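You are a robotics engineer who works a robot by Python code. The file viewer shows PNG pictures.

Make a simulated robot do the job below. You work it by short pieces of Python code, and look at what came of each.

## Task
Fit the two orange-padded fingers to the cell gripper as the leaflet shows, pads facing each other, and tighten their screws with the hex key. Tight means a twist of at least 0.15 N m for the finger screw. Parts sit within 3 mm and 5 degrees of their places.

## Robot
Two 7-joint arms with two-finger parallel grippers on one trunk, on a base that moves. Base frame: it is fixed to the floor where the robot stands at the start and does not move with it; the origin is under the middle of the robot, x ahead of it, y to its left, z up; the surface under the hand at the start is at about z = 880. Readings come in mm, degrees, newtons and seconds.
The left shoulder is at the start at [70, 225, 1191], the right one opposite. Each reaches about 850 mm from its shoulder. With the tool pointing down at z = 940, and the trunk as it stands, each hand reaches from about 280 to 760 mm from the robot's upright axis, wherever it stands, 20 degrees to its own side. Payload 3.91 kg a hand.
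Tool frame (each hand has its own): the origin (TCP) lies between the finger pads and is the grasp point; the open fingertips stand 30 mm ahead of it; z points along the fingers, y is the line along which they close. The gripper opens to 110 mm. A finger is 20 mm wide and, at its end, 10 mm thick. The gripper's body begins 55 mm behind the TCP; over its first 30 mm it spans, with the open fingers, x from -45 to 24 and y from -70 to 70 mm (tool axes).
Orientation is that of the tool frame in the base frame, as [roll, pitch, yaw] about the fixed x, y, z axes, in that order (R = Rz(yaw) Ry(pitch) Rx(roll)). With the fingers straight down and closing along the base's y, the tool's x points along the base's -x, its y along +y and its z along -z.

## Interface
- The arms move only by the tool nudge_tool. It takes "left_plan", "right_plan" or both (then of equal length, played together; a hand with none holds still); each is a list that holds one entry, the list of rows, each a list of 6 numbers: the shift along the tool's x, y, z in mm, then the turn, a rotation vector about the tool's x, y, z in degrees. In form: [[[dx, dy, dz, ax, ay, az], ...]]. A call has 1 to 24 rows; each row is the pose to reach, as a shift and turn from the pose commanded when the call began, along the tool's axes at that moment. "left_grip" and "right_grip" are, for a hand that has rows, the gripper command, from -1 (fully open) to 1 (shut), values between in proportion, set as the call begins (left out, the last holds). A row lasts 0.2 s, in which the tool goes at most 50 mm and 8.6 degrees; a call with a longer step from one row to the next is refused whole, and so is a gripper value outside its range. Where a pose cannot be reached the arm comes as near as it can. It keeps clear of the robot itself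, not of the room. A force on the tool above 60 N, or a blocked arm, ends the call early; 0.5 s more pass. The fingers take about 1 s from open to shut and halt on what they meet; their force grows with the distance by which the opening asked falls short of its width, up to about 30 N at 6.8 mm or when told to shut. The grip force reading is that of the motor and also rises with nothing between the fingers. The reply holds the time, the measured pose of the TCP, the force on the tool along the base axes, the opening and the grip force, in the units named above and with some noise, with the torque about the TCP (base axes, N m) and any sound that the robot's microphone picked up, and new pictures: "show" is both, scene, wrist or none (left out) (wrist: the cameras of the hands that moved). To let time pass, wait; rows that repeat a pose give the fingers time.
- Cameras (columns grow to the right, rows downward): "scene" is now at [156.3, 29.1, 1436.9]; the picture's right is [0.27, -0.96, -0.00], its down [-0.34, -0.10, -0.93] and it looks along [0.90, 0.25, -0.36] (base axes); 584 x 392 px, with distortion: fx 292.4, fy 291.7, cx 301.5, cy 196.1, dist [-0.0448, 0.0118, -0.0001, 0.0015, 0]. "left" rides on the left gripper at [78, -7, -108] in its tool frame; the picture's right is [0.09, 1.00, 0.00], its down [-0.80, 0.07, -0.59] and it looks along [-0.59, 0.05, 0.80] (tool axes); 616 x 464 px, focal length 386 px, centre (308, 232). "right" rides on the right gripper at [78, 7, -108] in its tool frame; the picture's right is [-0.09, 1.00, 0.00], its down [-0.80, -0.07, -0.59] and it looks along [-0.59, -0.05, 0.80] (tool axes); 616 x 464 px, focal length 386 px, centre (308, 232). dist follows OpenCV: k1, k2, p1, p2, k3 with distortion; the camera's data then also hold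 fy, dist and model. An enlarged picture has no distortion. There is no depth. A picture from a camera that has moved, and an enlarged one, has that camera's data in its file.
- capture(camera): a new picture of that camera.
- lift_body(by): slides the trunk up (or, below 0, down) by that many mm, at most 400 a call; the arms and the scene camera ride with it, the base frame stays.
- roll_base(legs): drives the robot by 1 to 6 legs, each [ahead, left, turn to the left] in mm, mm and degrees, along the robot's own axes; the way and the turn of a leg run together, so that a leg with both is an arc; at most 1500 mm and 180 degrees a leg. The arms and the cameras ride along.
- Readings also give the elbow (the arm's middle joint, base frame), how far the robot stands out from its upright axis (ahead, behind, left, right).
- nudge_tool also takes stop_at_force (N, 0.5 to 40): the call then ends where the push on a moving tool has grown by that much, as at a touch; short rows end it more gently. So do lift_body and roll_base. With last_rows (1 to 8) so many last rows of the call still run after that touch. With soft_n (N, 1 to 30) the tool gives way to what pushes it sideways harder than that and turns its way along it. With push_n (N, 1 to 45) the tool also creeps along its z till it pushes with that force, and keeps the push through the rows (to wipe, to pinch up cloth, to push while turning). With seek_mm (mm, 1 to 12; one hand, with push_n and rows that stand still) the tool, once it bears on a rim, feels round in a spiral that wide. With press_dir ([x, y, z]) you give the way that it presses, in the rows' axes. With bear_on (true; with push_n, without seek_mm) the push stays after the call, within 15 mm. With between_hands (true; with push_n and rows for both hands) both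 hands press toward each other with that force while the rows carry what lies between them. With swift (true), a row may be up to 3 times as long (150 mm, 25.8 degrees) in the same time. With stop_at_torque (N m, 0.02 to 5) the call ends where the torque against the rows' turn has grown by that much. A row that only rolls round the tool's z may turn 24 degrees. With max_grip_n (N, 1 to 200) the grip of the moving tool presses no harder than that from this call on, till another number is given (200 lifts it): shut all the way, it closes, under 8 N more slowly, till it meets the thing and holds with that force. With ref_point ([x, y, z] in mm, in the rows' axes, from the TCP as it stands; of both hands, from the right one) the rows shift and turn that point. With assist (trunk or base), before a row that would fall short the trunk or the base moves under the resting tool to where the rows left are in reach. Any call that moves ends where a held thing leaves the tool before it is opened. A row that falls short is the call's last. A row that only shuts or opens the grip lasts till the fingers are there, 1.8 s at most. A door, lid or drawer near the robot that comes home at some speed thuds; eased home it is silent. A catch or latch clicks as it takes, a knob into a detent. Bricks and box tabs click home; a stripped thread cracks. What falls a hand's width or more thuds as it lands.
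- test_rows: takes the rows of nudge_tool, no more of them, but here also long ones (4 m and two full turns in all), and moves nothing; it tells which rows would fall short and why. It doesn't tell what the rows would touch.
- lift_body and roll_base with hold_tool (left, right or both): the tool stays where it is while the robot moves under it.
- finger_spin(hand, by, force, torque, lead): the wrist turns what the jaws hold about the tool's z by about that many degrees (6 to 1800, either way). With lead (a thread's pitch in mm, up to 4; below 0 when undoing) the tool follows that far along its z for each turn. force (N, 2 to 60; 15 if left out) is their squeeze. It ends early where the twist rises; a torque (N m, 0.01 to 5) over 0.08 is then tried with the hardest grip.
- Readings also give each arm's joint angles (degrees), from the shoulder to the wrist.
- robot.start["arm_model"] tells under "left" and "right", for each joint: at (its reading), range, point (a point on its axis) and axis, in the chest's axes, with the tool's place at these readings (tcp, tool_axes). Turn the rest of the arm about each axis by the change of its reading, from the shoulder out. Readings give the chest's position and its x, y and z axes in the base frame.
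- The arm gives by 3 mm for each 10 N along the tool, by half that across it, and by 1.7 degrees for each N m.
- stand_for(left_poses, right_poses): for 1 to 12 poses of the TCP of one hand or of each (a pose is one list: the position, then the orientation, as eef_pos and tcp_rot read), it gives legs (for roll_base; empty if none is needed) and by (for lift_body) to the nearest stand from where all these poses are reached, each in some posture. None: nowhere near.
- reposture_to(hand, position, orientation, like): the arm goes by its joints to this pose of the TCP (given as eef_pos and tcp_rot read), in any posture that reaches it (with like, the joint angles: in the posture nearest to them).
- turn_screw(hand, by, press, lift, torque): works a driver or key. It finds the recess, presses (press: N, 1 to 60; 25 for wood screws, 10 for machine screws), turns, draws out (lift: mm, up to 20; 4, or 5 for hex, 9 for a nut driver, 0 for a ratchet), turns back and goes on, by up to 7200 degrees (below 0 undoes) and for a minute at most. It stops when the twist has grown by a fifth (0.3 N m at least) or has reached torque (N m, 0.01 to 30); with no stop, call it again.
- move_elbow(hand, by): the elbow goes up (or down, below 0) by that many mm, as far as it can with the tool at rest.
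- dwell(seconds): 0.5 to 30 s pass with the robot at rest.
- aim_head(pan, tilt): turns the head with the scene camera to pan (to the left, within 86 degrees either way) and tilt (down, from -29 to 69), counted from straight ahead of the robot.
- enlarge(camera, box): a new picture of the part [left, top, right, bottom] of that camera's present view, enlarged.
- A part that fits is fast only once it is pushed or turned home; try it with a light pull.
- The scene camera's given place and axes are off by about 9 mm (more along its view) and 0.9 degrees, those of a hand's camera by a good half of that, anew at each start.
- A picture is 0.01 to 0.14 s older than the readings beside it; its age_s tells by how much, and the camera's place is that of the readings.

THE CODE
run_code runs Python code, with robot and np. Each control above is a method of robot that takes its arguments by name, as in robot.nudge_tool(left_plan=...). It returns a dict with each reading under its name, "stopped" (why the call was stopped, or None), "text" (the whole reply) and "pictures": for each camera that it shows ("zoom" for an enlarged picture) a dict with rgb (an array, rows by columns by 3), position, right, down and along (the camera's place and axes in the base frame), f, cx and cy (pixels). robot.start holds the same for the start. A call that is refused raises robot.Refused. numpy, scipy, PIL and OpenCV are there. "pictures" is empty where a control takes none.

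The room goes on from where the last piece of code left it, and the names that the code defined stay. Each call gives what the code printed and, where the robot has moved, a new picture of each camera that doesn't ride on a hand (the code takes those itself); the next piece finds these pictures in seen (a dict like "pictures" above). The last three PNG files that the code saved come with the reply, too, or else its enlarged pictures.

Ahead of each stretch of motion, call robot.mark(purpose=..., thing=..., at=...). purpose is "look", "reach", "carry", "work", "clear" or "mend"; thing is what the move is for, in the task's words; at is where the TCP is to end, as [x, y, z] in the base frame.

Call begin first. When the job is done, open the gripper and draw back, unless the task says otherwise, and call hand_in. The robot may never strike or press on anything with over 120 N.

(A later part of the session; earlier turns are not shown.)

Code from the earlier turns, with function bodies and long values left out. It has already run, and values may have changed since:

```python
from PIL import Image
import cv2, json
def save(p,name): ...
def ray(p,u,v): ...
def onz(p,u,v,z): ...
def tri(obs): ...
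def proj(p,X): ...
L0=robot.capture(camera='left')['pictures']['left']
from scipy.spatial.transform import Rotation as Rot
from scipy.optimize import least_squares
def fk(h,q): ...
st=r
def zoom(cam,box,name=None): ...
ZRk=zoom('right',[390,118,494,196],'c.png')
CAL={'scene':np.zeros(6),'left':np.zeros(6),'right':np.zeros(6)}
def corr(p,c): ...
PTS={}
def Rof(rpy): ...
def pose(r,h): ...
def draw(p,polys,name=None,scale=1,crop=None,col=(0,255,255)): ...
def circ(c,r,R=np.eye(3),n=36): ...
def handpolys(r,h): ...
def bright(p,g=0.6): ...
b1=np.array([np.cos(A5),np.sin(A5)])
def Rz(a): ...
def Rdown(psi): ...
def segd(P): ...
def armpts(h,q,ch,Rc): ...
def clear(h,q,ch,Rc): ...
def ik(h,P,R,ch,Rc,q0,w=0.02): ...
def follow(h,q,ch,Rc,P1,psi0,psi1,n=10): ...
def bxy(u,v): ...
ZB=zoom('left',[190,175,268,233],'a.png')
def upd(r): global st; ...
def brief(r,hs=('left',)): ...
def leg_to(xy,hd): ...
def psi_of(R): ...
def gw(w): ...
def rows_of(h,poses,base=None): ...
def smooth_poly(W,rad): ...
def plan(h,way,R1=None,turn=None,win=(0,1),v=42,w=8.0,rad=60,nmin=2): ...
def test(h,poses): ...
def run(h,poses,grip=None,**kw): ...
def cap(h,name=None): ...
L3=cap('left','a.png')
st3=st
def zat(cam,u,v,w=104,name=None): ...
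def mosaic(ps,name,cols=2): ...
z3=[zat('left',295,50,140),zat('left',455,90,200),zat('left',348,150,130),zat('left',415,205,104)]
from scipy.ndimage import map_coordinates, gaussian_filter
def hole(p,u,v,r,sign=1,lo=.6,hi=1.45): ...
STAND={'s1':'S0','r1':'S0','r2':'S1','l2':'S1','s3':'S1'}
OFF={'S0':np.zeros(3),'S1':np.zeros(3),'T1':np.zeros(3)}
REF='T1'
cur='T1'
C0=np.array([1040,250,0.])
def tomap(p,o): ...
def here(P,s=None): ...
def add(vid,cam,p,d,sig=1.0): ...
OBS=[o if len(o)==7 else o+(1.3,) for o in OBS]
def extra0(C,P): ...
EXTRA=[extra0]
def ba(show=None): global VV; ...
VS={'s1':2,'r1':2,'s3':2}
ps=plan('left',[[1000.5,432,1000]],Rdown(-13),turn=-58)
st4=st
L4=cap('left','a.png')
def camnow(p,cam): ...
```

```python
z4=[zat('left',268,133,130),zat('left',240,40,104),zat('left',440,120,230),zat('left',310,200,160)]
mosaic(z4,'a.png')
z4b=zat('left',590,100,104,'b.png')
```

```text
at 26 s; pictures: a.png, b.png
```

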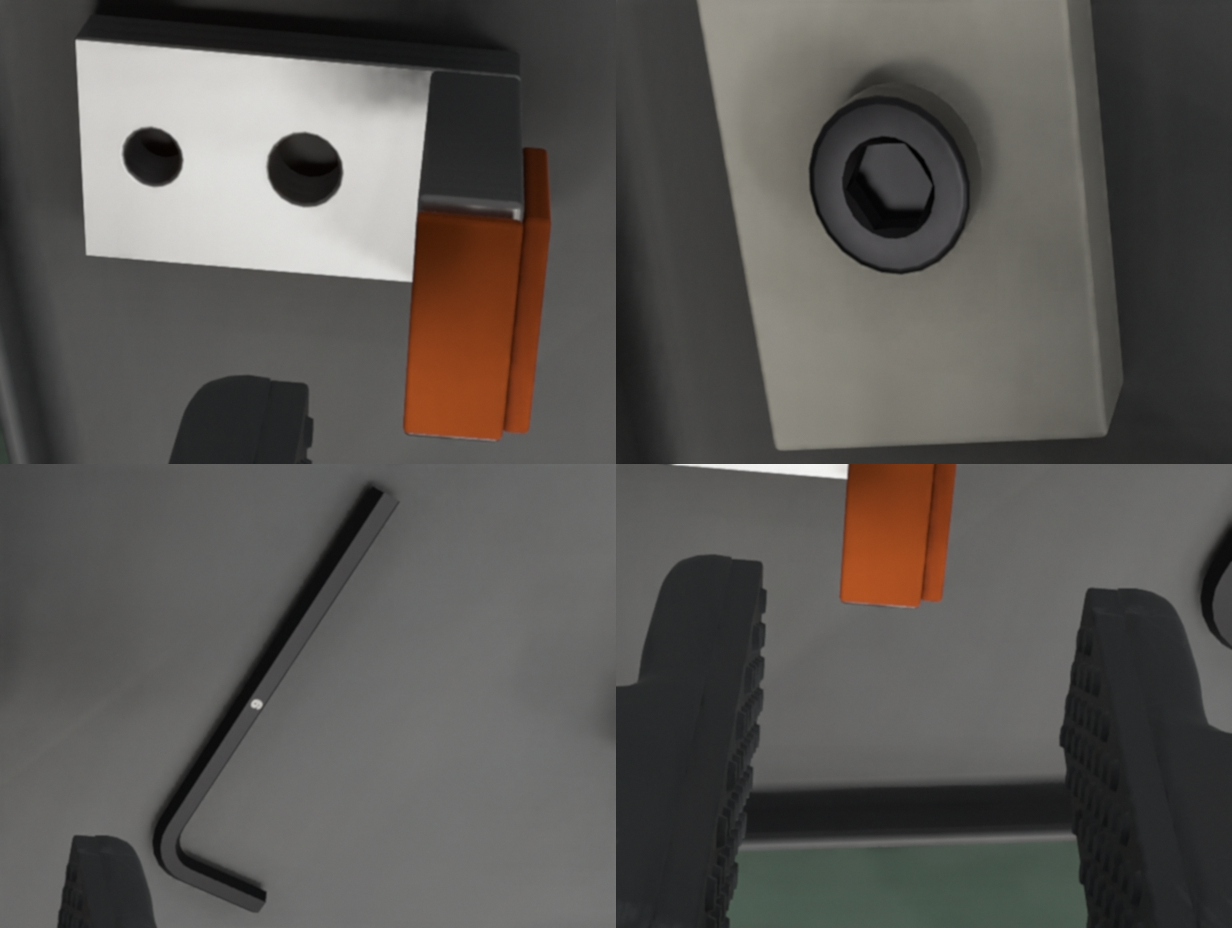

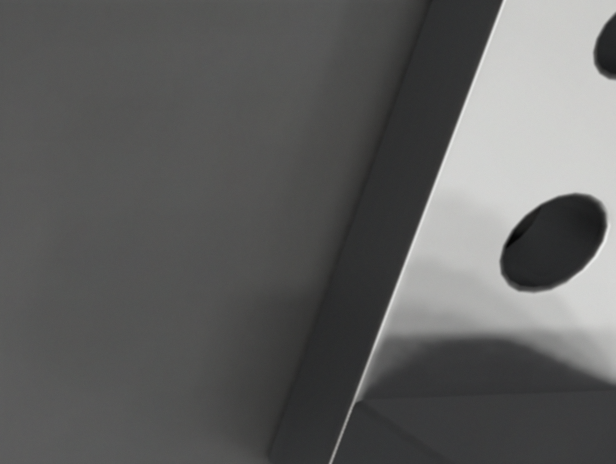

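```python
add('l4','left',z4[0],dict(B_p=hole(z4[0],153,156,30),B_s=hole(z4[0],305,169,37)))
def quadc(q):
    h=[np.array([*a,1.]) for a in q];x=np.cross(np.cross(h[0],h[2]),np.cross(h[1],h[3]));return x[:2]/x[2]
add('l4','left',z4[0],dict(Bt=quadc([(418,212),(520,221),(502,439),(405,431)])),2)
add('l4','left',z4[1],dict(s1=(273,186)),1.5)
add('l4','left',z4b,dict(g1s=hole(z4b,553,243,50)))
OBS=[o for o in OBS if o[3]!='kt']
add('l4','left',z4[2],dict(k6=(257,240.5)));add('l3','left',z3[2],dict(k6=(295.5,168.5)));add('r2','right',ZRk,dict(k6=(208.5,246)),1.3)
def intool(p,r,h):
    t,R=pose(r,h);q={k:v for k,v in p.items()};q['position']=R.T@(np.array(p['position'])-t)
    for k in ('right','down','along'): q[k]=R.T@np.array(p[k])
    return q
NOM={}
for h,lst in dict(left=[(L4,st4),(L3,st3),(L0,None)],right=[(cap('right'),st4)]).items():
    qs=[intool(p,r,h) for p,r in lst if r]
    for q in qs: print(h,q['position'].round(2),q['right'].round(4),q['along'].round(4))
    NOM[h]={k:np.mean([q[k] for q in qs],0) for k in ('position','right','down','along')}
def tcam(p,h,C=None):
    q=dict(p);q.update(NOM[h]);return corr(q,(C or CAL)[h])
TIPS=[('left',{k:v for k,v in z4[3].items() if k!='rgb'},(146,98),(471,125),33.9)]
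def extra1(C,P):
    r=[]
    for h,p,a,b,w in TIPS:
        q=tcam(p,h,C);A=onz(q,*a,30);B=onz(q,*b,30);r+=[(A[1]+B[1])/2/.2,(A[0]-B[0])/.2,(B[1]-A[1]-w-.6)/.7,((A[0]+B[0])/2-8)/2.5]
    return r
EXTRA=[extra0,extra1]
ba()
q=tcam(z4[3],'left');print(onz(q,146,98,30),onz(q,471,125,30))
q=camnow(z4[0],'left');zt=PTS['B_p'][2]
print([onz(q,*uv,zt).round(1) for uv in [(77,39),(86,255),(412,281),(430,70)]])
```

```text
hole 152.3 156.5 axes 55.7 62.9 72
  hole 304.4 169.2 axes 72.4 77.4 72
  hole 553.1 242.5 axes 77.2 122.7 67
left [  79.05   -8.12 -108.35] [0.0888 0.9961 0.0013] [-0.5918  0.0517  0.8044]
left [  79.23   -6.49 -109.43] [ 0.0864  0.9963 -0.0015] [-0.5908  0.0524  0.805 ]
right [  77.12    5.76 -108.87] [-0.0894  0.996   0.0022] [-0.5912 -0.0548  0.8047]
cost 14.1 n 53
scene [-1.74  2.68  0.4  -0.5  -0.66  0.4 ] [4.14 4.25 3.44 0.26 0.26 0.22]
left [ 0.3  -1.71 -8.35  0.37  0.08 -0.13] [0.48 1.5  1.65 0.17 0.16 0.16]
right [-1.24 -2.49 -1.26  0.34 -0.15 -0.22] [2.42 2.47 2.61 0.2  0.18 0.19]
A_p [1104.2  379.1  888.3] [0.9 0.7 2.4]
A_s [1090.4  366.1  888.3] [0.9 0.7 2.4]
B_p [1012.1  476.5  888.3] [0.8 0.5 2.4]
B_s [1007.9  457.9  888.3] [0.8 0.5 2.4]
Bt [1003.5  437.7  931.8] [0.8 0.5 2.4]
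fL [1000.6   43.   909. ] [2.5 2.  3.6]
fR [1001.3  -14.2  909. ] [2.6 2.3 3.6]
g1 [1010.5  260.   888.3] [1.  1.1 2.4]
g1s [991.5 261.9 888.3] [0.9 1.2 2.4]
g2 [1096.2  309.1  888.3] [1.  0.9 2.4]
g2s [1077.1  311.1  888.3] [1.  0.9 2.4]
hL [1034.7   55.1  978.6] [2.6 1.9 3.3]
hR [1036.   -25.4  978.6] [2.7 2.4 3.3]
k6 [991.9 366.2 885. ] [0.8 0.7 2.4]
s1 [1058.6  462.4  905. ] [0.8 0.5 2.5]
s2 [1104.6  457.6  905. ] [1.1 0.8 2.5]
S0 [-2.36 -5.33 -0.13] [4.69 3.97 0.27]
S1 [-2.83 -1.71 -0.15] [2.62 2.05 0.2 ]
[ 13.06973862 -17.59752193  30.        ] [13.0324167  17.54726544 30.        ]
[array([1027.3,  482.3,  888.3]), array([1000.5,  488.7,  888.3]), array([991.2, 447.4, 888.3]), array([1017.8,  440.7,  888.3])]
at 26 s; pictures: none, as the robot has not moved
```

```python
def nomcam(sg):
    a=np.radians(36.42);Rr=Rz(5*sg)
    return dict(position=Rr@[78.2,0,-108.4],right=Rr@[0,1.,0],down=Rr@[-np.cos(a),0,-np.sin(a)],along=Rr@[-np.sin(a),0,np.cos(a)])
NOM={'left':nomcam(-1),'right':nomcam(1)}
def ppose(p,h):
    M=np.array([p['right'],p['down'],p['along']]).T;N=np.array([NOM[h][k] for k in ('right','down','along')]).T
    R=Rot.from_matrix(M@N.T).as_matrix();return np.array(p['position'])-R@NOM[h]['position'],R
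rpose=pose
DIFF={'left':[],'right':[]}
def pose(r,h):
    if r is st and ('_pp'+h) not in r:
        r['_pp'+h]=ppose(cap(h),h);a,Ra=rpose(r,h);t,R=r['_pp'+h]
        DIFF[h].append(np.concatenate([R.T@(a-t),np.degrees(Rot.from_matrix(R.T@Ra).as_rotvec())]))
    return r['_pp'+h] if ('_pp'+h) in r else rpose(r,h)
def eul(R): return Rot.from_matrix(R).as_euler('xyz',degrees=True).round(2)
for p in (L3,L4): t,R=ppose(p,'left');print(t.round(2),eul(R))
t,R=pose(st,'right');print(t.round(2),eul(R))
ba()
q=tcam(z4[3],'left');print(onz(q,146,98,30),onz(q,471,125,30))
q=tcam(L0,'left');print(onz(q,176,158,30),onz(q,439,180,30))
```

```text
[ 999.89  429.3  1110.87] [-1.7998e+02  5.0000e-02  4.5050e+01]
[1001.57  434.53  999.49] [-179.73    0.23  -13.1 ]
[ 285.29  -51.23 1268.37] [-1.7987e+02 -1.1000e-01  1.1057e+02]
cost 13.1 n 53
scene [-1.67  2.69  0.32 -0.51 -0.66  0.39] [4.14 4.25 3.44 0.26 0.26 0.22]
left [-0.15 -1.97 -8.31  0.36  0.11 -0.13] [0.48 1.5  1.65 0.17 0.16 0.16]
right [-1.32 -2.51 -1.28  0.34 -0.16 -0.23] [2.42 2.47 2.61 0.2  0.18 0.19]
A_p [1104.2  379.5  888.1] [0.9 0.7 2.4]
A_s [1090.5  366.4  888.1] [0.9 0.7 2.4]
B_p [1012.2  476.8  888.1] [0.8 0.5 2.4]
B_s [1007.9  458.2  888.1] [0.8 0.5 2.4]
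Bt [1003.6  438.   931.6] [0.8 0.5 2.4]
fL [1000.7   43.3  908.9] [2.5 2.  3.6]
fR [1001.4  -14.   908.9] [2.6 2.3 3.6]
g1 [1010.6  260.2  888.1] [1.  1.1 2.4]
g1s [991.6 262.2 888.1] [0.9 1.2 2.4]
g2 [1096.3  309.4  888.1] [1.  0.9 2.4]
g2s [1077.2  311.4  888.1] [1.  0.9 2.4]
hL [1034.8   55.3  978.5] [2.6 1.9 3.3]
hR [1036.1  -25.1  978.5] [2.7 2.4 3.3]
k6 [991.9 366.5 884.8] [0.8 0.7 2.4]
s1 [1058.6  462.8  904.9] [0.8 0.5 2.5]
s2 [1104.7  457.9  904.9] [1.1 0.8 2.5]
S0 [-2.29 -4.98 -0.12] [4.69 3.97 0.27]
S1 [-2.73 -1.3  -0.15] [2.62 2.05 0.2 ]
[ 12.28688503 -17.49115245  30.        ] [12.23755844 17.49345904 30.        ]
[ 12.13604575 -54.64772299  30.        ] [11.90495881 54.33679617 30.        ]
at 26 s; pictures: none, as the robot has not moved
```

```python
robot.mark(purpose='reach',thing='first orange-padded finger',at=[1003,436.5,928])
ps=plan('left',[[1003.2,436.5,975],[1003.2,436.5,928]],Rdown(-12.8),v=22,win=(0,.4),rad=10)
run('left',ps)
L5=cap('left','a.png')
z5=zat('left',280,200,220,'b.png')
```

```text
t 27.1 stopped None base [258.4, 460.0, -69.4] chest z 1245.1
left [1003.4, 433.8, 928.0] [179.8, -0.3, -12.6] F [0.1, -0.4, 0.0] M [0.01, 0.03, -0.03] w 33.9 gf 0.0 
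   q [-14.4 117.8 -42.4  81.  -33.8  34.2 -31.2] elbow [766.8, 527.8, 1365.8] leaflet clr 125
  > left joints allow a turn about the tool's z of: [200.0, -230.0]
   err [-0.5 -0.6 -0.7] [-0.19 -0.14  0.26]
at 27 s; pictures: scene, a.png, b.png
```

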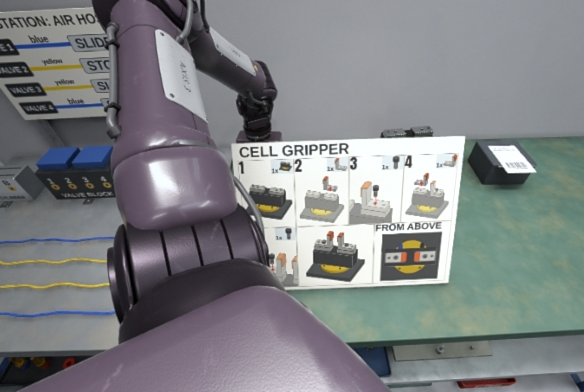

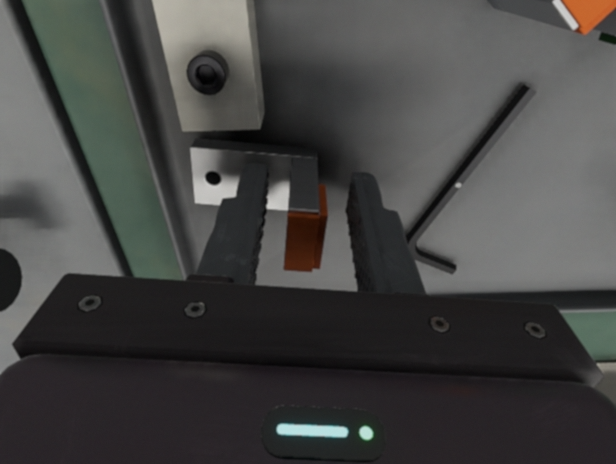

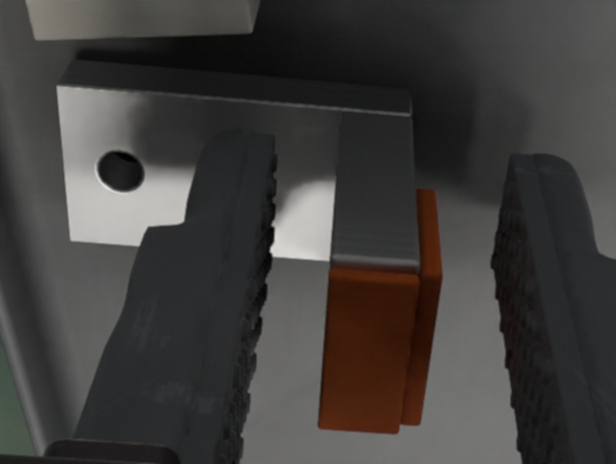

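```python
def zpt(cam,P,w=104,base=None):
    b=base or cap(cam);u,v=proj(camnow(b,cam),P);p=zat(cam,u,v,w);return p,proj(camnow(p,cam),P)
def blob(p,u,v,r=30):
    g=p['rgb'].astype(float).mean(2);y,x=np.mgrid[:g.shape[0],:g.shape[1]];m=(np.hypot(x-u,y-v)<r)
    w=np.clip(g-(g[m].max()*.6+np.median(g[m])*.4),0,None)*m;ys,xs=np.nonzero(w>0);return ((xs.min()+xs.max())/2,(ys.min()+ys.max())/2)
add('l5','left',z5,dict(B_p=hole(z5,121,171,21)),.7)
add('l5','left',z5,dict(Bt=quadc([(329,270),(417,277),(399,433),(319,427)])),1.5)
pk,uv=zpt('left',PTS['k6']);b_=blob(pk,*uv);print(uv,b_);add('l5','left',pk,dict(k6=b_),1.5)
ps1,uv=zpt('left',PTS['s1']);print(uv)
ba(show=['B_p','Bt','k6','s1'])
zt_=zat('left',310,200,160)
upd(robot.nudge_tool(left_plan=[[[0]*6]],left_grip=1));brief(st)
z6=[zat('left',270,200,200),zat('left',225,175,104)]
mosaic([pk,ps1]+z6,'a.png')
```

```text
hole 120.4 171.0 axes 38.8 48.3 72
[307.97082591 232.10657135] (np.float64(299.0), np.float64(240.5))
[307.97574112 231.83991776]
cost 15.0 n 56
scene [-1.49  2.57 -0.33 -0.49 -0.65  0.4 ] [4.12 4.25 3.25 0.26 0.26 0.22]
left [-0.16 -2.54 -8.86  0.28  0.11 -0.13] [0.45 1.4  1.61 0.15 0.15 0.16]
right [-1.61 -2.41 -1.75  0.32 -0.16 -0.23] [2.35 2.45 2.53 0.19 0.18 0.19]
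B_p [1012.1  477.1  888. ] [0.7 0.4 2.1]
Bt [1003.5  438.2  931.5] [0.7 0.4 2.1]
k6 [991.8 366.6 884.4] [0.8 0.5 2.1]
s1 [1058.7  463.   904.7] [0.8 0.4 2.2]
S0 [-3.05 -5.1  -0.12] [4.31 3.88 0.27]
S1 [-3.28 -1.06 -0.13] [2.28 1.93 0.19]
t 27.8 stopped None base [258.4, 460.0, -69.4] chest z 1245.1
left [1002.9, 433.9, 928.6] [179.9, -0.2, -12.6] F [0.0, -0.4, 1.0] M [0.06, 0.02, 0.0] w 13.3 gf 30.3 
   q [-14.7 117.8 -42.1  80.7 -33.9  34.4 -31.3] elbow [761.8, 523.8, 1364.5] leaflet clr 125
  > left_mean force: [0.12, -0.08, -0.08]
  > right_mean force: [-0.26, -0.15, -0.46]
  > left joints allow a turn about the tool's z of: [200.0, -230.0]
at 28 s; pictures: scene, a.png
```

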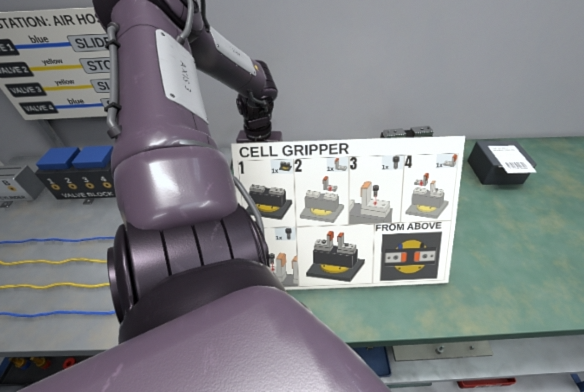

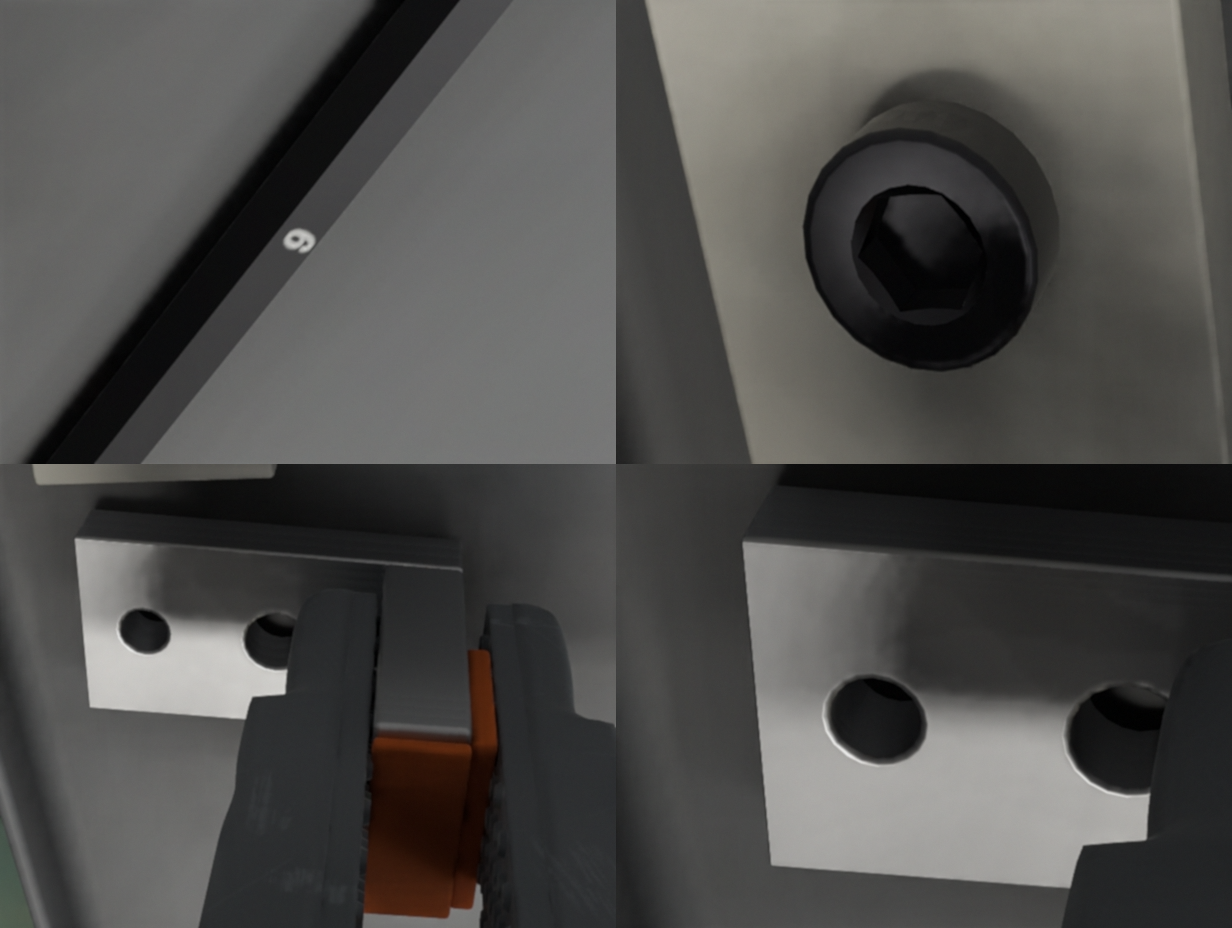

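```python
t,R=pose(st,'left');zB=(R.T@(PTS['B_p']-t))[2];print('plate top in tool z',zB)
q=tcam(z6[1],'left');hp=hole(z6[1],259,256,46);print('pin hole in tool',onz(q,*hp,zB))
q=tcam(z6[0],'left');print([onz(q,*uv,zB).round(2) for uv in [(76,74),(90,242),(462,104)]])
robot.mark(purpose='carry',thing='first orange-padded finger',at=[1036,-3,1027])
ps=plan('left',[[t[0],t[1],1040],[1045,335,1110]],Rdown(130),turn=142.7,win=(.17,1),rad=70,w=8.4);print(len(ps),test('left',ps)['text'])
run('left',ps)
if not st['stopped']:
    L6=cap('left','a.png')
    for n in ['A_p','A_s','s1','s2','k6','g1','g2']: print(n,proj(camnow(L6,'left'),PTS[n]).round())
```

```text
plate top in tool z 40.73074718608962
  hole 260.6 255.9 axes 84.5 102.1 51
pin hole in tool [ -1.59244023 -40.97041782  40.73074719]
[array([ 12.33, -49.79,  40.73]), array([-15.28, -49.93,  40.73]), array([12.65,  4.26, 40.73])]
20 every row is in reach
t 29.1 stopped stopped in row 5 (left hand): the held thing left the tool; the commanded pose is now the measured one base [258.4, 460.0, -69.4] chest z 1245.1
left [1002.3, 432.9, 997.1] [179.8, -0.4, 8.8] F [-0.4, 0.7, -0.3] M [-0.02, 0.01, 0.01] w 0.2 gf 21.5 
   q [ -4.1 123.2 -44.3  83.2 -43.5  37.8 -14.5] elbow [745.6, 543.4, 1394.3] leaflet clr 164
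  > left joints allow a turn about the tool's z of: [220.0, -210.0]
  > stopped in row 5 (left hand): the held thing left the tool; the commanded pose is now the measured one
   err [ -42.    97.8 -113.2] [   0.16   -0.36 -121.08]
at 29 s; pictures: scene
```

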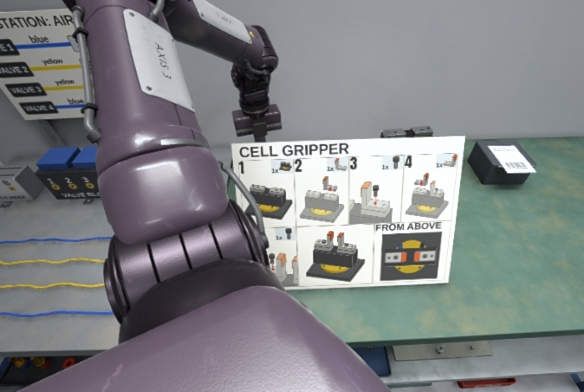

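```python
print(st['text'])
L6=cap('left','a.png');z=zat('left',300,150,260,'b.png')
```

```text
time: 29.1
left_eef_pos: [1002.3, 432.9, 997.1]
left_tcp_rot: [179.8, -0.4, 8.8]
left_force: [-0.4, 0.7, -0.3]
left_moment: [-0.02, 0.01, 0.01]
left_width: 0.2
left_grasp_force: 21.5
left_joint angles: [-4.1, 123.2, -44.3, 83.2, -43.5, 37.8, -14.5]
left_elbow: [745.6, 543.4, 1394.3]
right_eef_pos: [286.1, -50.0, 1267.9]
right_tcp_rot: [-180.0, -0.1, 110.7]
right_force: [-0.3, -0.5, -0.1]
right_moment: [0.0, 0.03, 0.04]
right_width: 110.3
right_grasp_force: 0.1
right_joint angles: [152.3, 16.9, -133.2, 84.9, -83.9, 58.8, 137.2]
right_elbow: [58.8, 152.6, 1496.9]
left joints allow a turn about the tool's z of: [220.0, -210.0]
trunk travel left (down, up): [-740.0, 200.0]
robot x, y, heading: [258.4, 460.0, -69.4]
stands out: [540.0, 265.0, 787.0, 374.0]
chest position: [262.4, 458.6, 1245.1]
chest axes: [[0.3537, -0.9353, -0.0029], [0.9353, 0.3537, -0.0019], [0.0028, -0.002, 1.0]]
head pan, tilt: [62.0, 45.0]
stopped in row 5 (left hand): the held thing left the tool; the commanded pose is now the measured one
at 29 s; pictures: a.png, b.png
```

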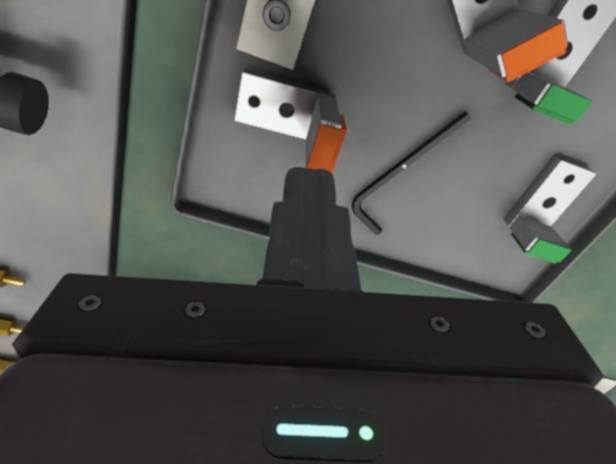

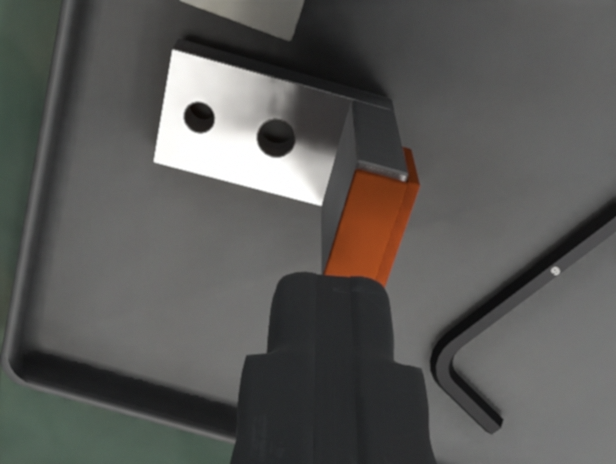

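```python
q=camnow(z,'left');zt=PTS['B_p'][2]
Bp=onz(q,*hole(z,199,117,15),zt);Bs=onz(q,*hole(z,275,137,19),zt);print(Bp,Bs,PTS['B_p'],PTS['B_s'],np.degrees(np.arctan2(*(Bs-Bp)[1::-1])))
print(onz(q,*quadc([(357,171),(407,182),(372,290),(322,283)]),931.5))
for P,R in ps[:7]: print(P.round(1),psi_of(R).round(1))
q=tcam(z6[0],'left');print([onz(q,*uv,-2.8).round(2) for uv in [(373,274),(471,280),(497,290),(363,448),(448,454),(473,444)]])
z7=zat('left',325,150,104);z8=zat('left',310,215,160)
mosaic([z7,bright(z8),bright(zt_),bright(z6[0])],'a.png')
```

```text
hole 198.8 117.1 axes 29.3 31.8 72
  hole 275.6 137.7 axes 37.4 38.6 71
[1010.98059446  466.1528884   887.97899225] [1010.56064051  447.04728728  887.97899225] [1012.11647661  477.08006307  887.97899225] [1007.89577728  458.47013292  887.96533675] -91.25919696931061
[1010.15101191  425.97808714  931.5       ]
[1003.7  434.4  943.7] -12.5
[1003.7  434.4  970.4] -10.7
[1003.7  434.4  981.4] -2.5
[1003.8  434.1  992.3] 5.7
[1004.3  432.8 1003.2] 13.9
[1005.3  430.5 1013.9] 22.1
[1006.8  427.  1024.2] 30.3
[array([11.57, -6.77, -2.8 ]), array([11.76,  4.26, -2.8 ]), array([10.67,  7.34, -2.8 ]), array([-14.51,  -6.33,  -2.8 ]), array([-14.55,   4.35,  -2.8 ]), array([-12.61,   7.28,  -2.8 ])]
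at 29 s; pictures: a.png
```

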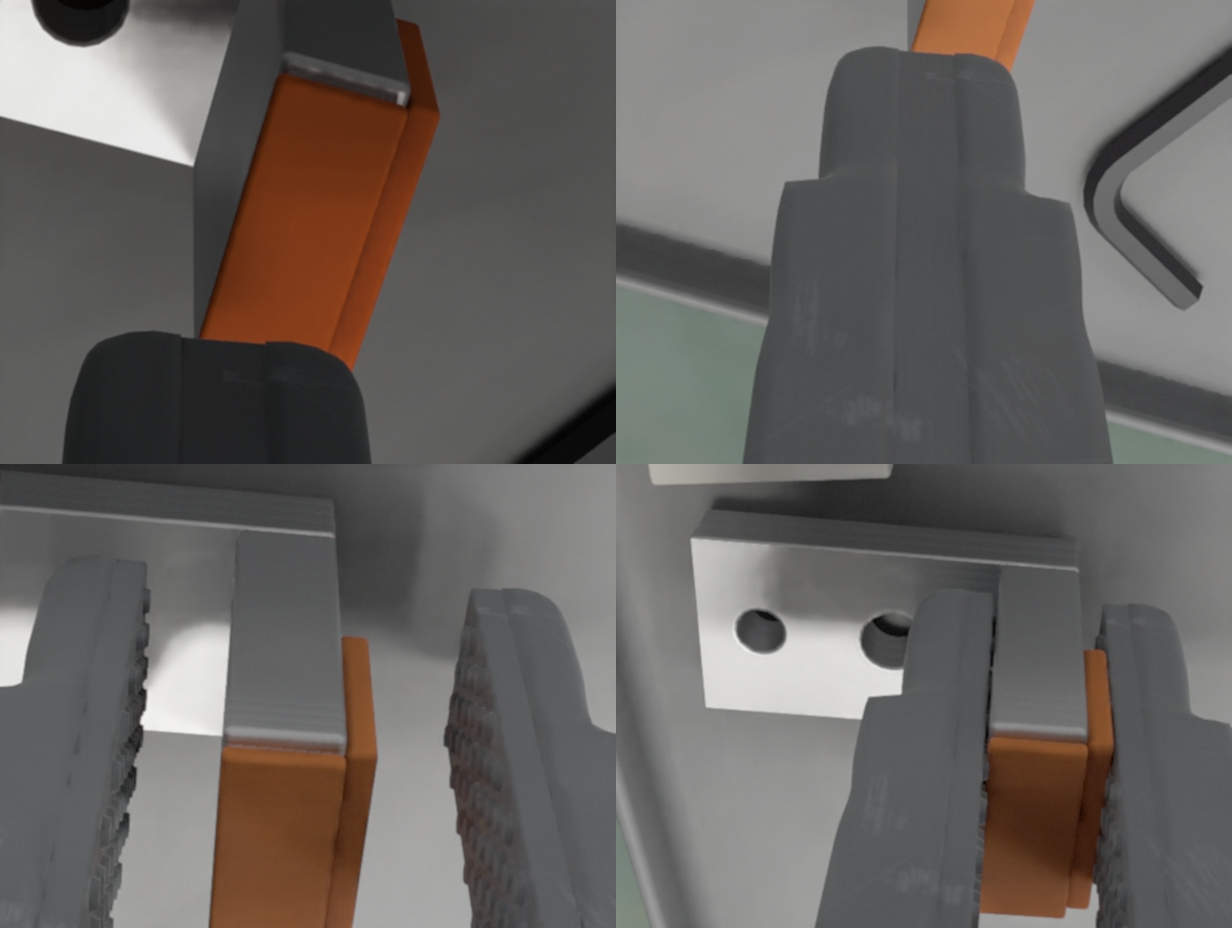

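```python
print(pose(st,'right')[0], np.array(DIFF['left']).round(2))
VS.update(dict(l2=1.8,l3=1.8,l4=1.8,l5=1.8,r2=1.8))
robot.mark(purpose='mend',thing='first orange-padded finger',at=[1010,425,926])
t,R=pose(st,'left')
ps=plan('left',[[1010,424.8,975]],Rdown(-1.3),v=7,w=3,nmin=5)
upd(st);p2=[(np.array([1010,424.8,z_]),Rdown(-1.3)) for z_ in (967,955,943,932,926)]
run('left',ps+p2,grip=gw(34))
z9=zat('left',280,200,220,'a.png')
```

```text
[ 284.91102299  -51.21166696 1268.36402127] [[-1.1   1.31 -0.02 -0.07  0.03  0.1 ]
 [ 1.1   1.91 -0.71 -0.05  0.12  0.06]
 [-0.66  0.67  0.22  0.04  0.05  0.08]
 [-0.66 -0.19 -0.28  0.03  0.17  0.12]]
t 31.7 stopped None base [258.4, 460.0, -69.4] chest z 1245.1
left [1009.9, 426.4, 925.0] [180.0, -0.3, -1.6] F [-0.3, 0.7, 0.7] M [-0.02, 0.02, 0.0] w 33.7 gf 0.1 
   q [-16.4 115.5 -37.5  78.  -38.2  33.7 -22.6] elbow [768.7, 524.4, 1352.9] leaflet clr 125
  > left joints allow a turn about the tool's z of: [210.0, -220.0]
   err [-0.7  0.9 -0.8] [ 0.01 -0.21 -0.23]
at 32 s; pictures: scene, a.png
```

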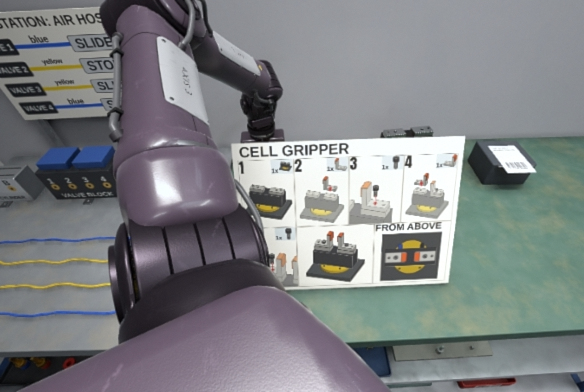

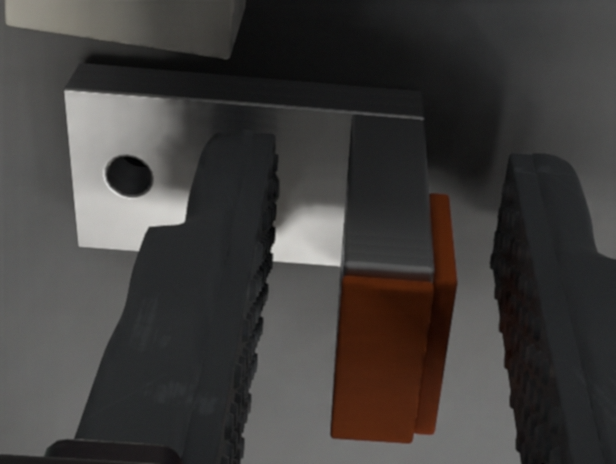

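```python
upd(robot.nudge_tool(left_plan=[[[0]*6]*3],left_grip=1,max_grip_n=200));brief(st)
za=zat('left',270,200,200)
upd(robot.nudge_tool(left_plan=[[[0,0,-d,0,0,0] for d in (2,5,9,12)]]));brief(st)
zb=zat('left',270,200,200)
mosaic([za,zb],'a.png')
```

```text
t 33.4 stopped None base [258.4, 460.0, -69.4] chest z 1245.1
left [1009.4, 426.1, 924.7] [180.0, -0.2, -1.5] F [0.1, -0.8, 0.5] M [-0.03, 0.0, 0.0] w 13.4 gf 30.5 
   q [-16.4 115.5 -37.5  78.1 -38.2  33.7 -22.6] elbow [768.7, 524.4, 1352.9] leaflet clr 125
  > left_mean force: [0.12, 0.08, -0.01]
  > right_mean force: [0.05, 0.06, 0.01]
  > left joints allow a turn about the tool's z of: [210.0, -220.0]
t 34.4 stopped None base [258.4, 460.0, -69.4] chest z 1245.1
left [1009.5, 426.6, 938.2] [180.0, -0.2, -1.6] F [0.4, -1.0, -1.3] M [0.03, -0.01, 0.04] w 13.4 gf 30.1 
   q [-14.5 117.  -38.9  78.8 -38.7  34.8 -22.7] elbow [767.0, 524.2, 1359.3] leaflet clr 132
  > left joints allow a turn about the tool's z of: [210.0, -220.0]
at 34 s; pictures: scene, a.png
```

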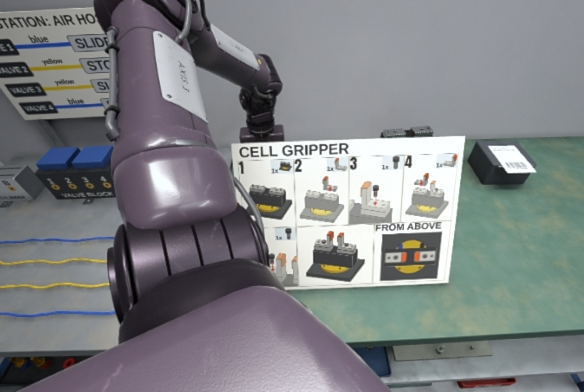

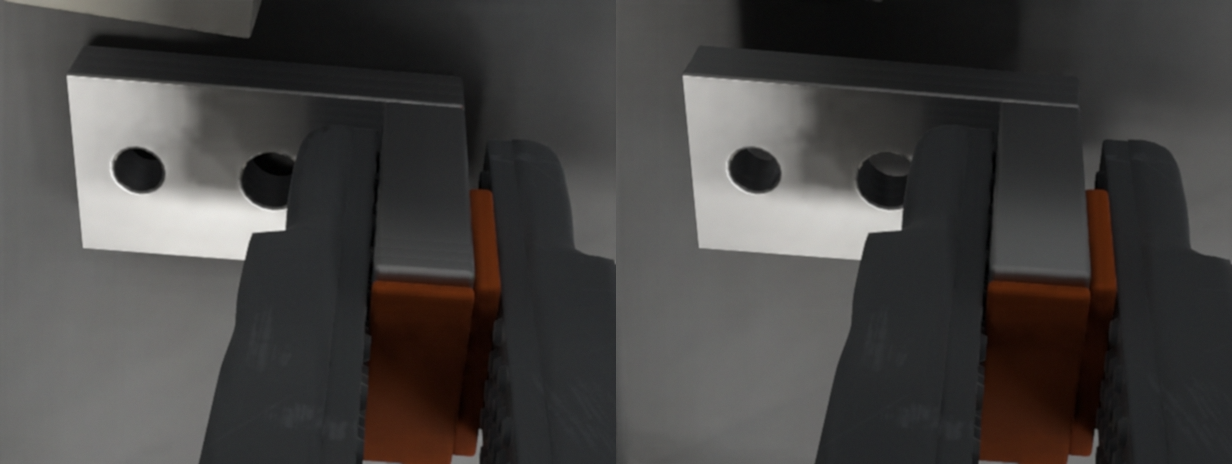

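```python
robot.mark(purpose='carry',thing='first orange-padded finger',at=[1036,-3,1025])
t,R=pose(st,'left')
ps=plan('left',[[t[0],t[1],1040],[1045,335,1110]],Rdown(130),turn=131.5,win=(.1,1),rad=70,w=7,v=25);print(len(ps),test('left',ps)['text'])
run('left',ps)
L6=cap('left','a.png');st6=st
zc=zat('left',270,200,200,'b.png')
for n in ['A_p','A_s','s1','s2','k6','g1','g2','hL','hR']: print(n,proj(camnow(L6,'left'),PTS[n]).round())
```

```text
22 every row is in reach
t 39.4 stopped None base [258.4, 460.0, -69.4] chest z 1245.2
left [1044.6, 334.9, 1109.8] [-179.9, 0.3, 130.1] F [0.6, -0.3, -0.8] M [0.0, -0.01, 0.01] w 13.4 gf 29.6 
   q [-31.  127.9  -9.8  54.4 -70.1  52.4  91.6] elbow [755.9, 454.6, 1389.9] leaflet clr 232
  > left joints allow a turn about the tool's z of: [360.0, -90.0]
   err [ 0.4 -0.1 -0.3] [-0.36  0.02  0.22]
A_p [395.  89.]
A_s [373.  88.]
s1 [459. -42.]
s2 [487.  19.]
k6 [289. -10.]
g1 [220. 109.]
g2 [328. 138.]
hL [ 88. 313.]
hR [ 52. 351.]
at 39 s; pictures: scene, a.png, b.png
```

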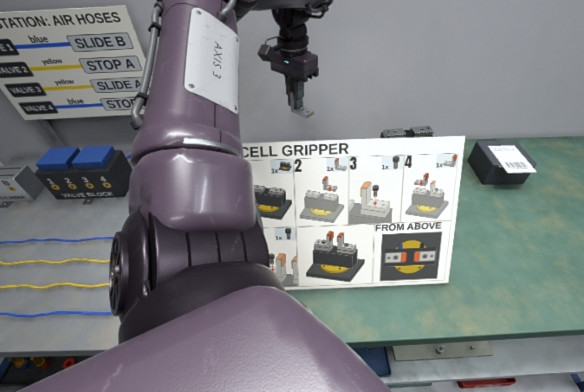

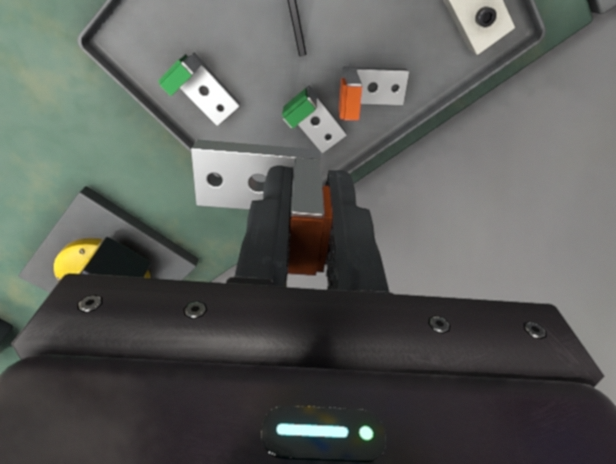

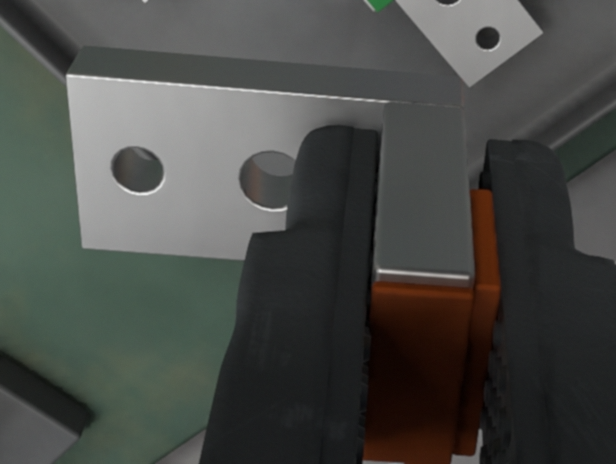

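```python
def zhole(cam,u,v,r,w=104,**k):
    p=zat(cam,u,v,w);b=cap(cam);o,d=ray(b,u,v);uv=proj(p,o+d*200)
    return p,hole(p,*uv,r*p['f']/b['f'],**k)
for n,(u,v,r_) in dict(A_p=(395,88,4.3),A_s=(373,87,5.3),g1=(220,108,4.2),g1s=(204,90,5.2),g2=(328,137,3.7),g2s=(315,121,4.8)).items():
    p,uv=zhole('left',u,v,r_);add('l6','left',p,{n:uv},.8)
VS['l6']=1.8
ps2=zat('left',486,17,104,'a.png')
ba(show=['A_p','A_s','s1','s2','k6','hL','hR','B_p'])
for uv in [(355,181),(560,20)]: print('back edge',onz(camnow(L6,'left'),*uv,874)[:2]@b1)
lg=leg_to(bxy(217,165),-69.4);print(lg)
upd(robot.roll_base(legs=[lg]));brief(st);cur='C1';OFF[cur]=np.zeros(3)
L7=cap('left','b.png')
for n in ['hL','hR','fL','fR']: print(n,proj(camnow(L7,'left'),PTS[n]).round())
```

```text
hole 309.2 233.1 axes 48.3 56.0 68
  hole 306.6 234.8 axes 62.6 70.0 72
  hole 309.7 232.9 axes 46.6 53.3 70
  hole 307.0 236.6 axes 61.0 71.9 69
  hole 309.5 232.1 axes 44.2 47.2 72
  hole 309.6 232.8 axes 60.0 62.2 71
cost 12.8 n 62
scene [-1.94  2.5   1.34 -0.48 -0.65  0.4 ] [4.13 4.25 3.23 0.26 0.26 0.23]
left [-0.14 -1.91 -8.24  0.33  0.09 -0.13] [0.47 1.32 1.6  0.15 0.15 0.16]
right [-1.14 -2.12 -0.57  0.29 -0.16 -0.22] [2.46 2.51 2.55 0.2  0.19 0.2 ]
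A_p [1103.7  379.7  888. ] [0.7 0.6 2.2]
A_s [1089.9  366.6  888. ] [0.7 0.6 2.2]
B_p [1011.7  477.   888. ] [0.7 0.5 2.2]
hL [1034.7   55.5  978. ] [2.6 1.6 3.4]
hR [1036.1  -24.9  978. ] [2.7 2.1 3.4]
k6 [991.4 366.7 884.6] [0.7 0.6 2.3]
s1 [1058.2  463.   904.8] [0.7 0.5 2.3]
s2 [1104.2  458.1  904.8] [1.  0.8 2.3]
S0 [-4.18 -4.98 -0.12] [4.72 4.03 0.29]
S1 [-4.06 -1.07 -0.13] [2.6  2.17 0.21]
back edge 1122.456660161397
back edge 1106.6726363503903
[286.0304590403394, -136.4486091871685, 0.0]
t 42.3 stopped None base [228.8, 147.7, -69.0] chest z 1243.0
left [1018.3, 17.9, 1109.8] [-179.9, -0.1, 130.2] F [0.0, -0.2, -0.8] M [0.01, 0.05, 0.0] w 13.4 gf 29.8 
   q [-31.7 128.2  -9.8  54.1 -70.   52.7  91.6] elbow [731.0, 139.8, 1389.1] leaflet clr 230
hL [366.  91.]
hR [280. 174.]
fL [313.  42.]
fR [263.  97.]
at 42 s; pictures: scene, a.png, b.png
```

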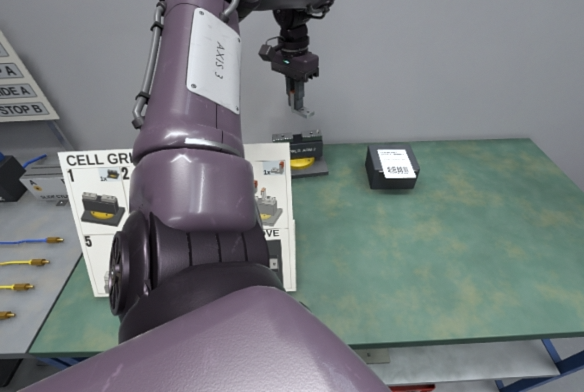

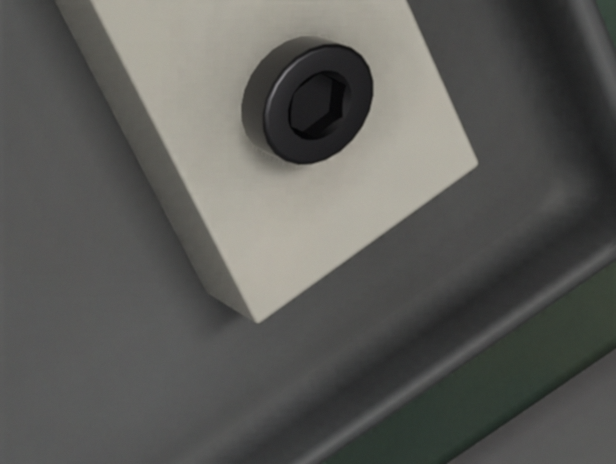

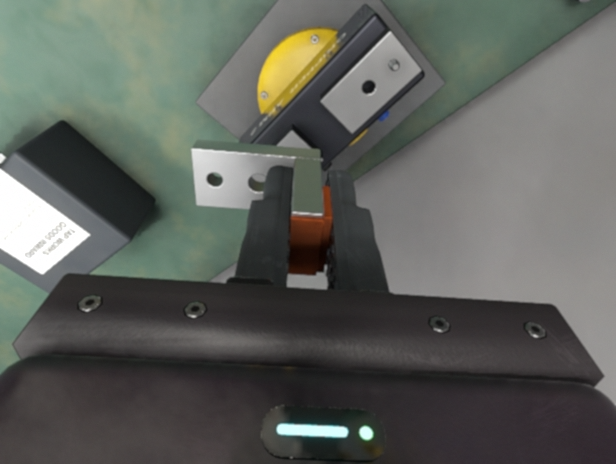

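```python
z7a=zat('left',375,80,130);z7b=zat('left',290,68,104)
ps=plan('left',[[1035.7,-3,1077]],Rdown(181),turn=50.8,w=7,v=25);print(len(ps),test('left',ps)['text'])
run('left',ps)
L8=cap('left','b.png');st8=st
z8a,uv=zpt('left',PTS['hR']+[0,-5,0],130);z8b,uv=zpt('left',PTS['hL']+[0,5,0],130)
mosaic([z7a,z7b,z8a,z8b],'a.png')
```

```text
9 every row is in reach
t 45.1 stopped None base [228.8, 147.6, -69.0] chest z 1244.3
left [1035.0, -3.0, 1075.4] [-180.0, -0.3, -179.1] F [0.0, -0.6, -1.0] M [-0.01, 0.02, 0.01] w 13.4 gf 29.9 
   q [-47.3 127.2   1.2  43.4 -70.2  54.  140.6] elbow [741.0, 107.6, 1352.1] leaflet clr 198
  > left joints allow a turn about the tool's z of: [360.0, -40.0]
   err [ 0.8  1.1 -1. ] [-0.    0.26 -0.11]
at 45 s; pictures: scene, b.png, a.png
```

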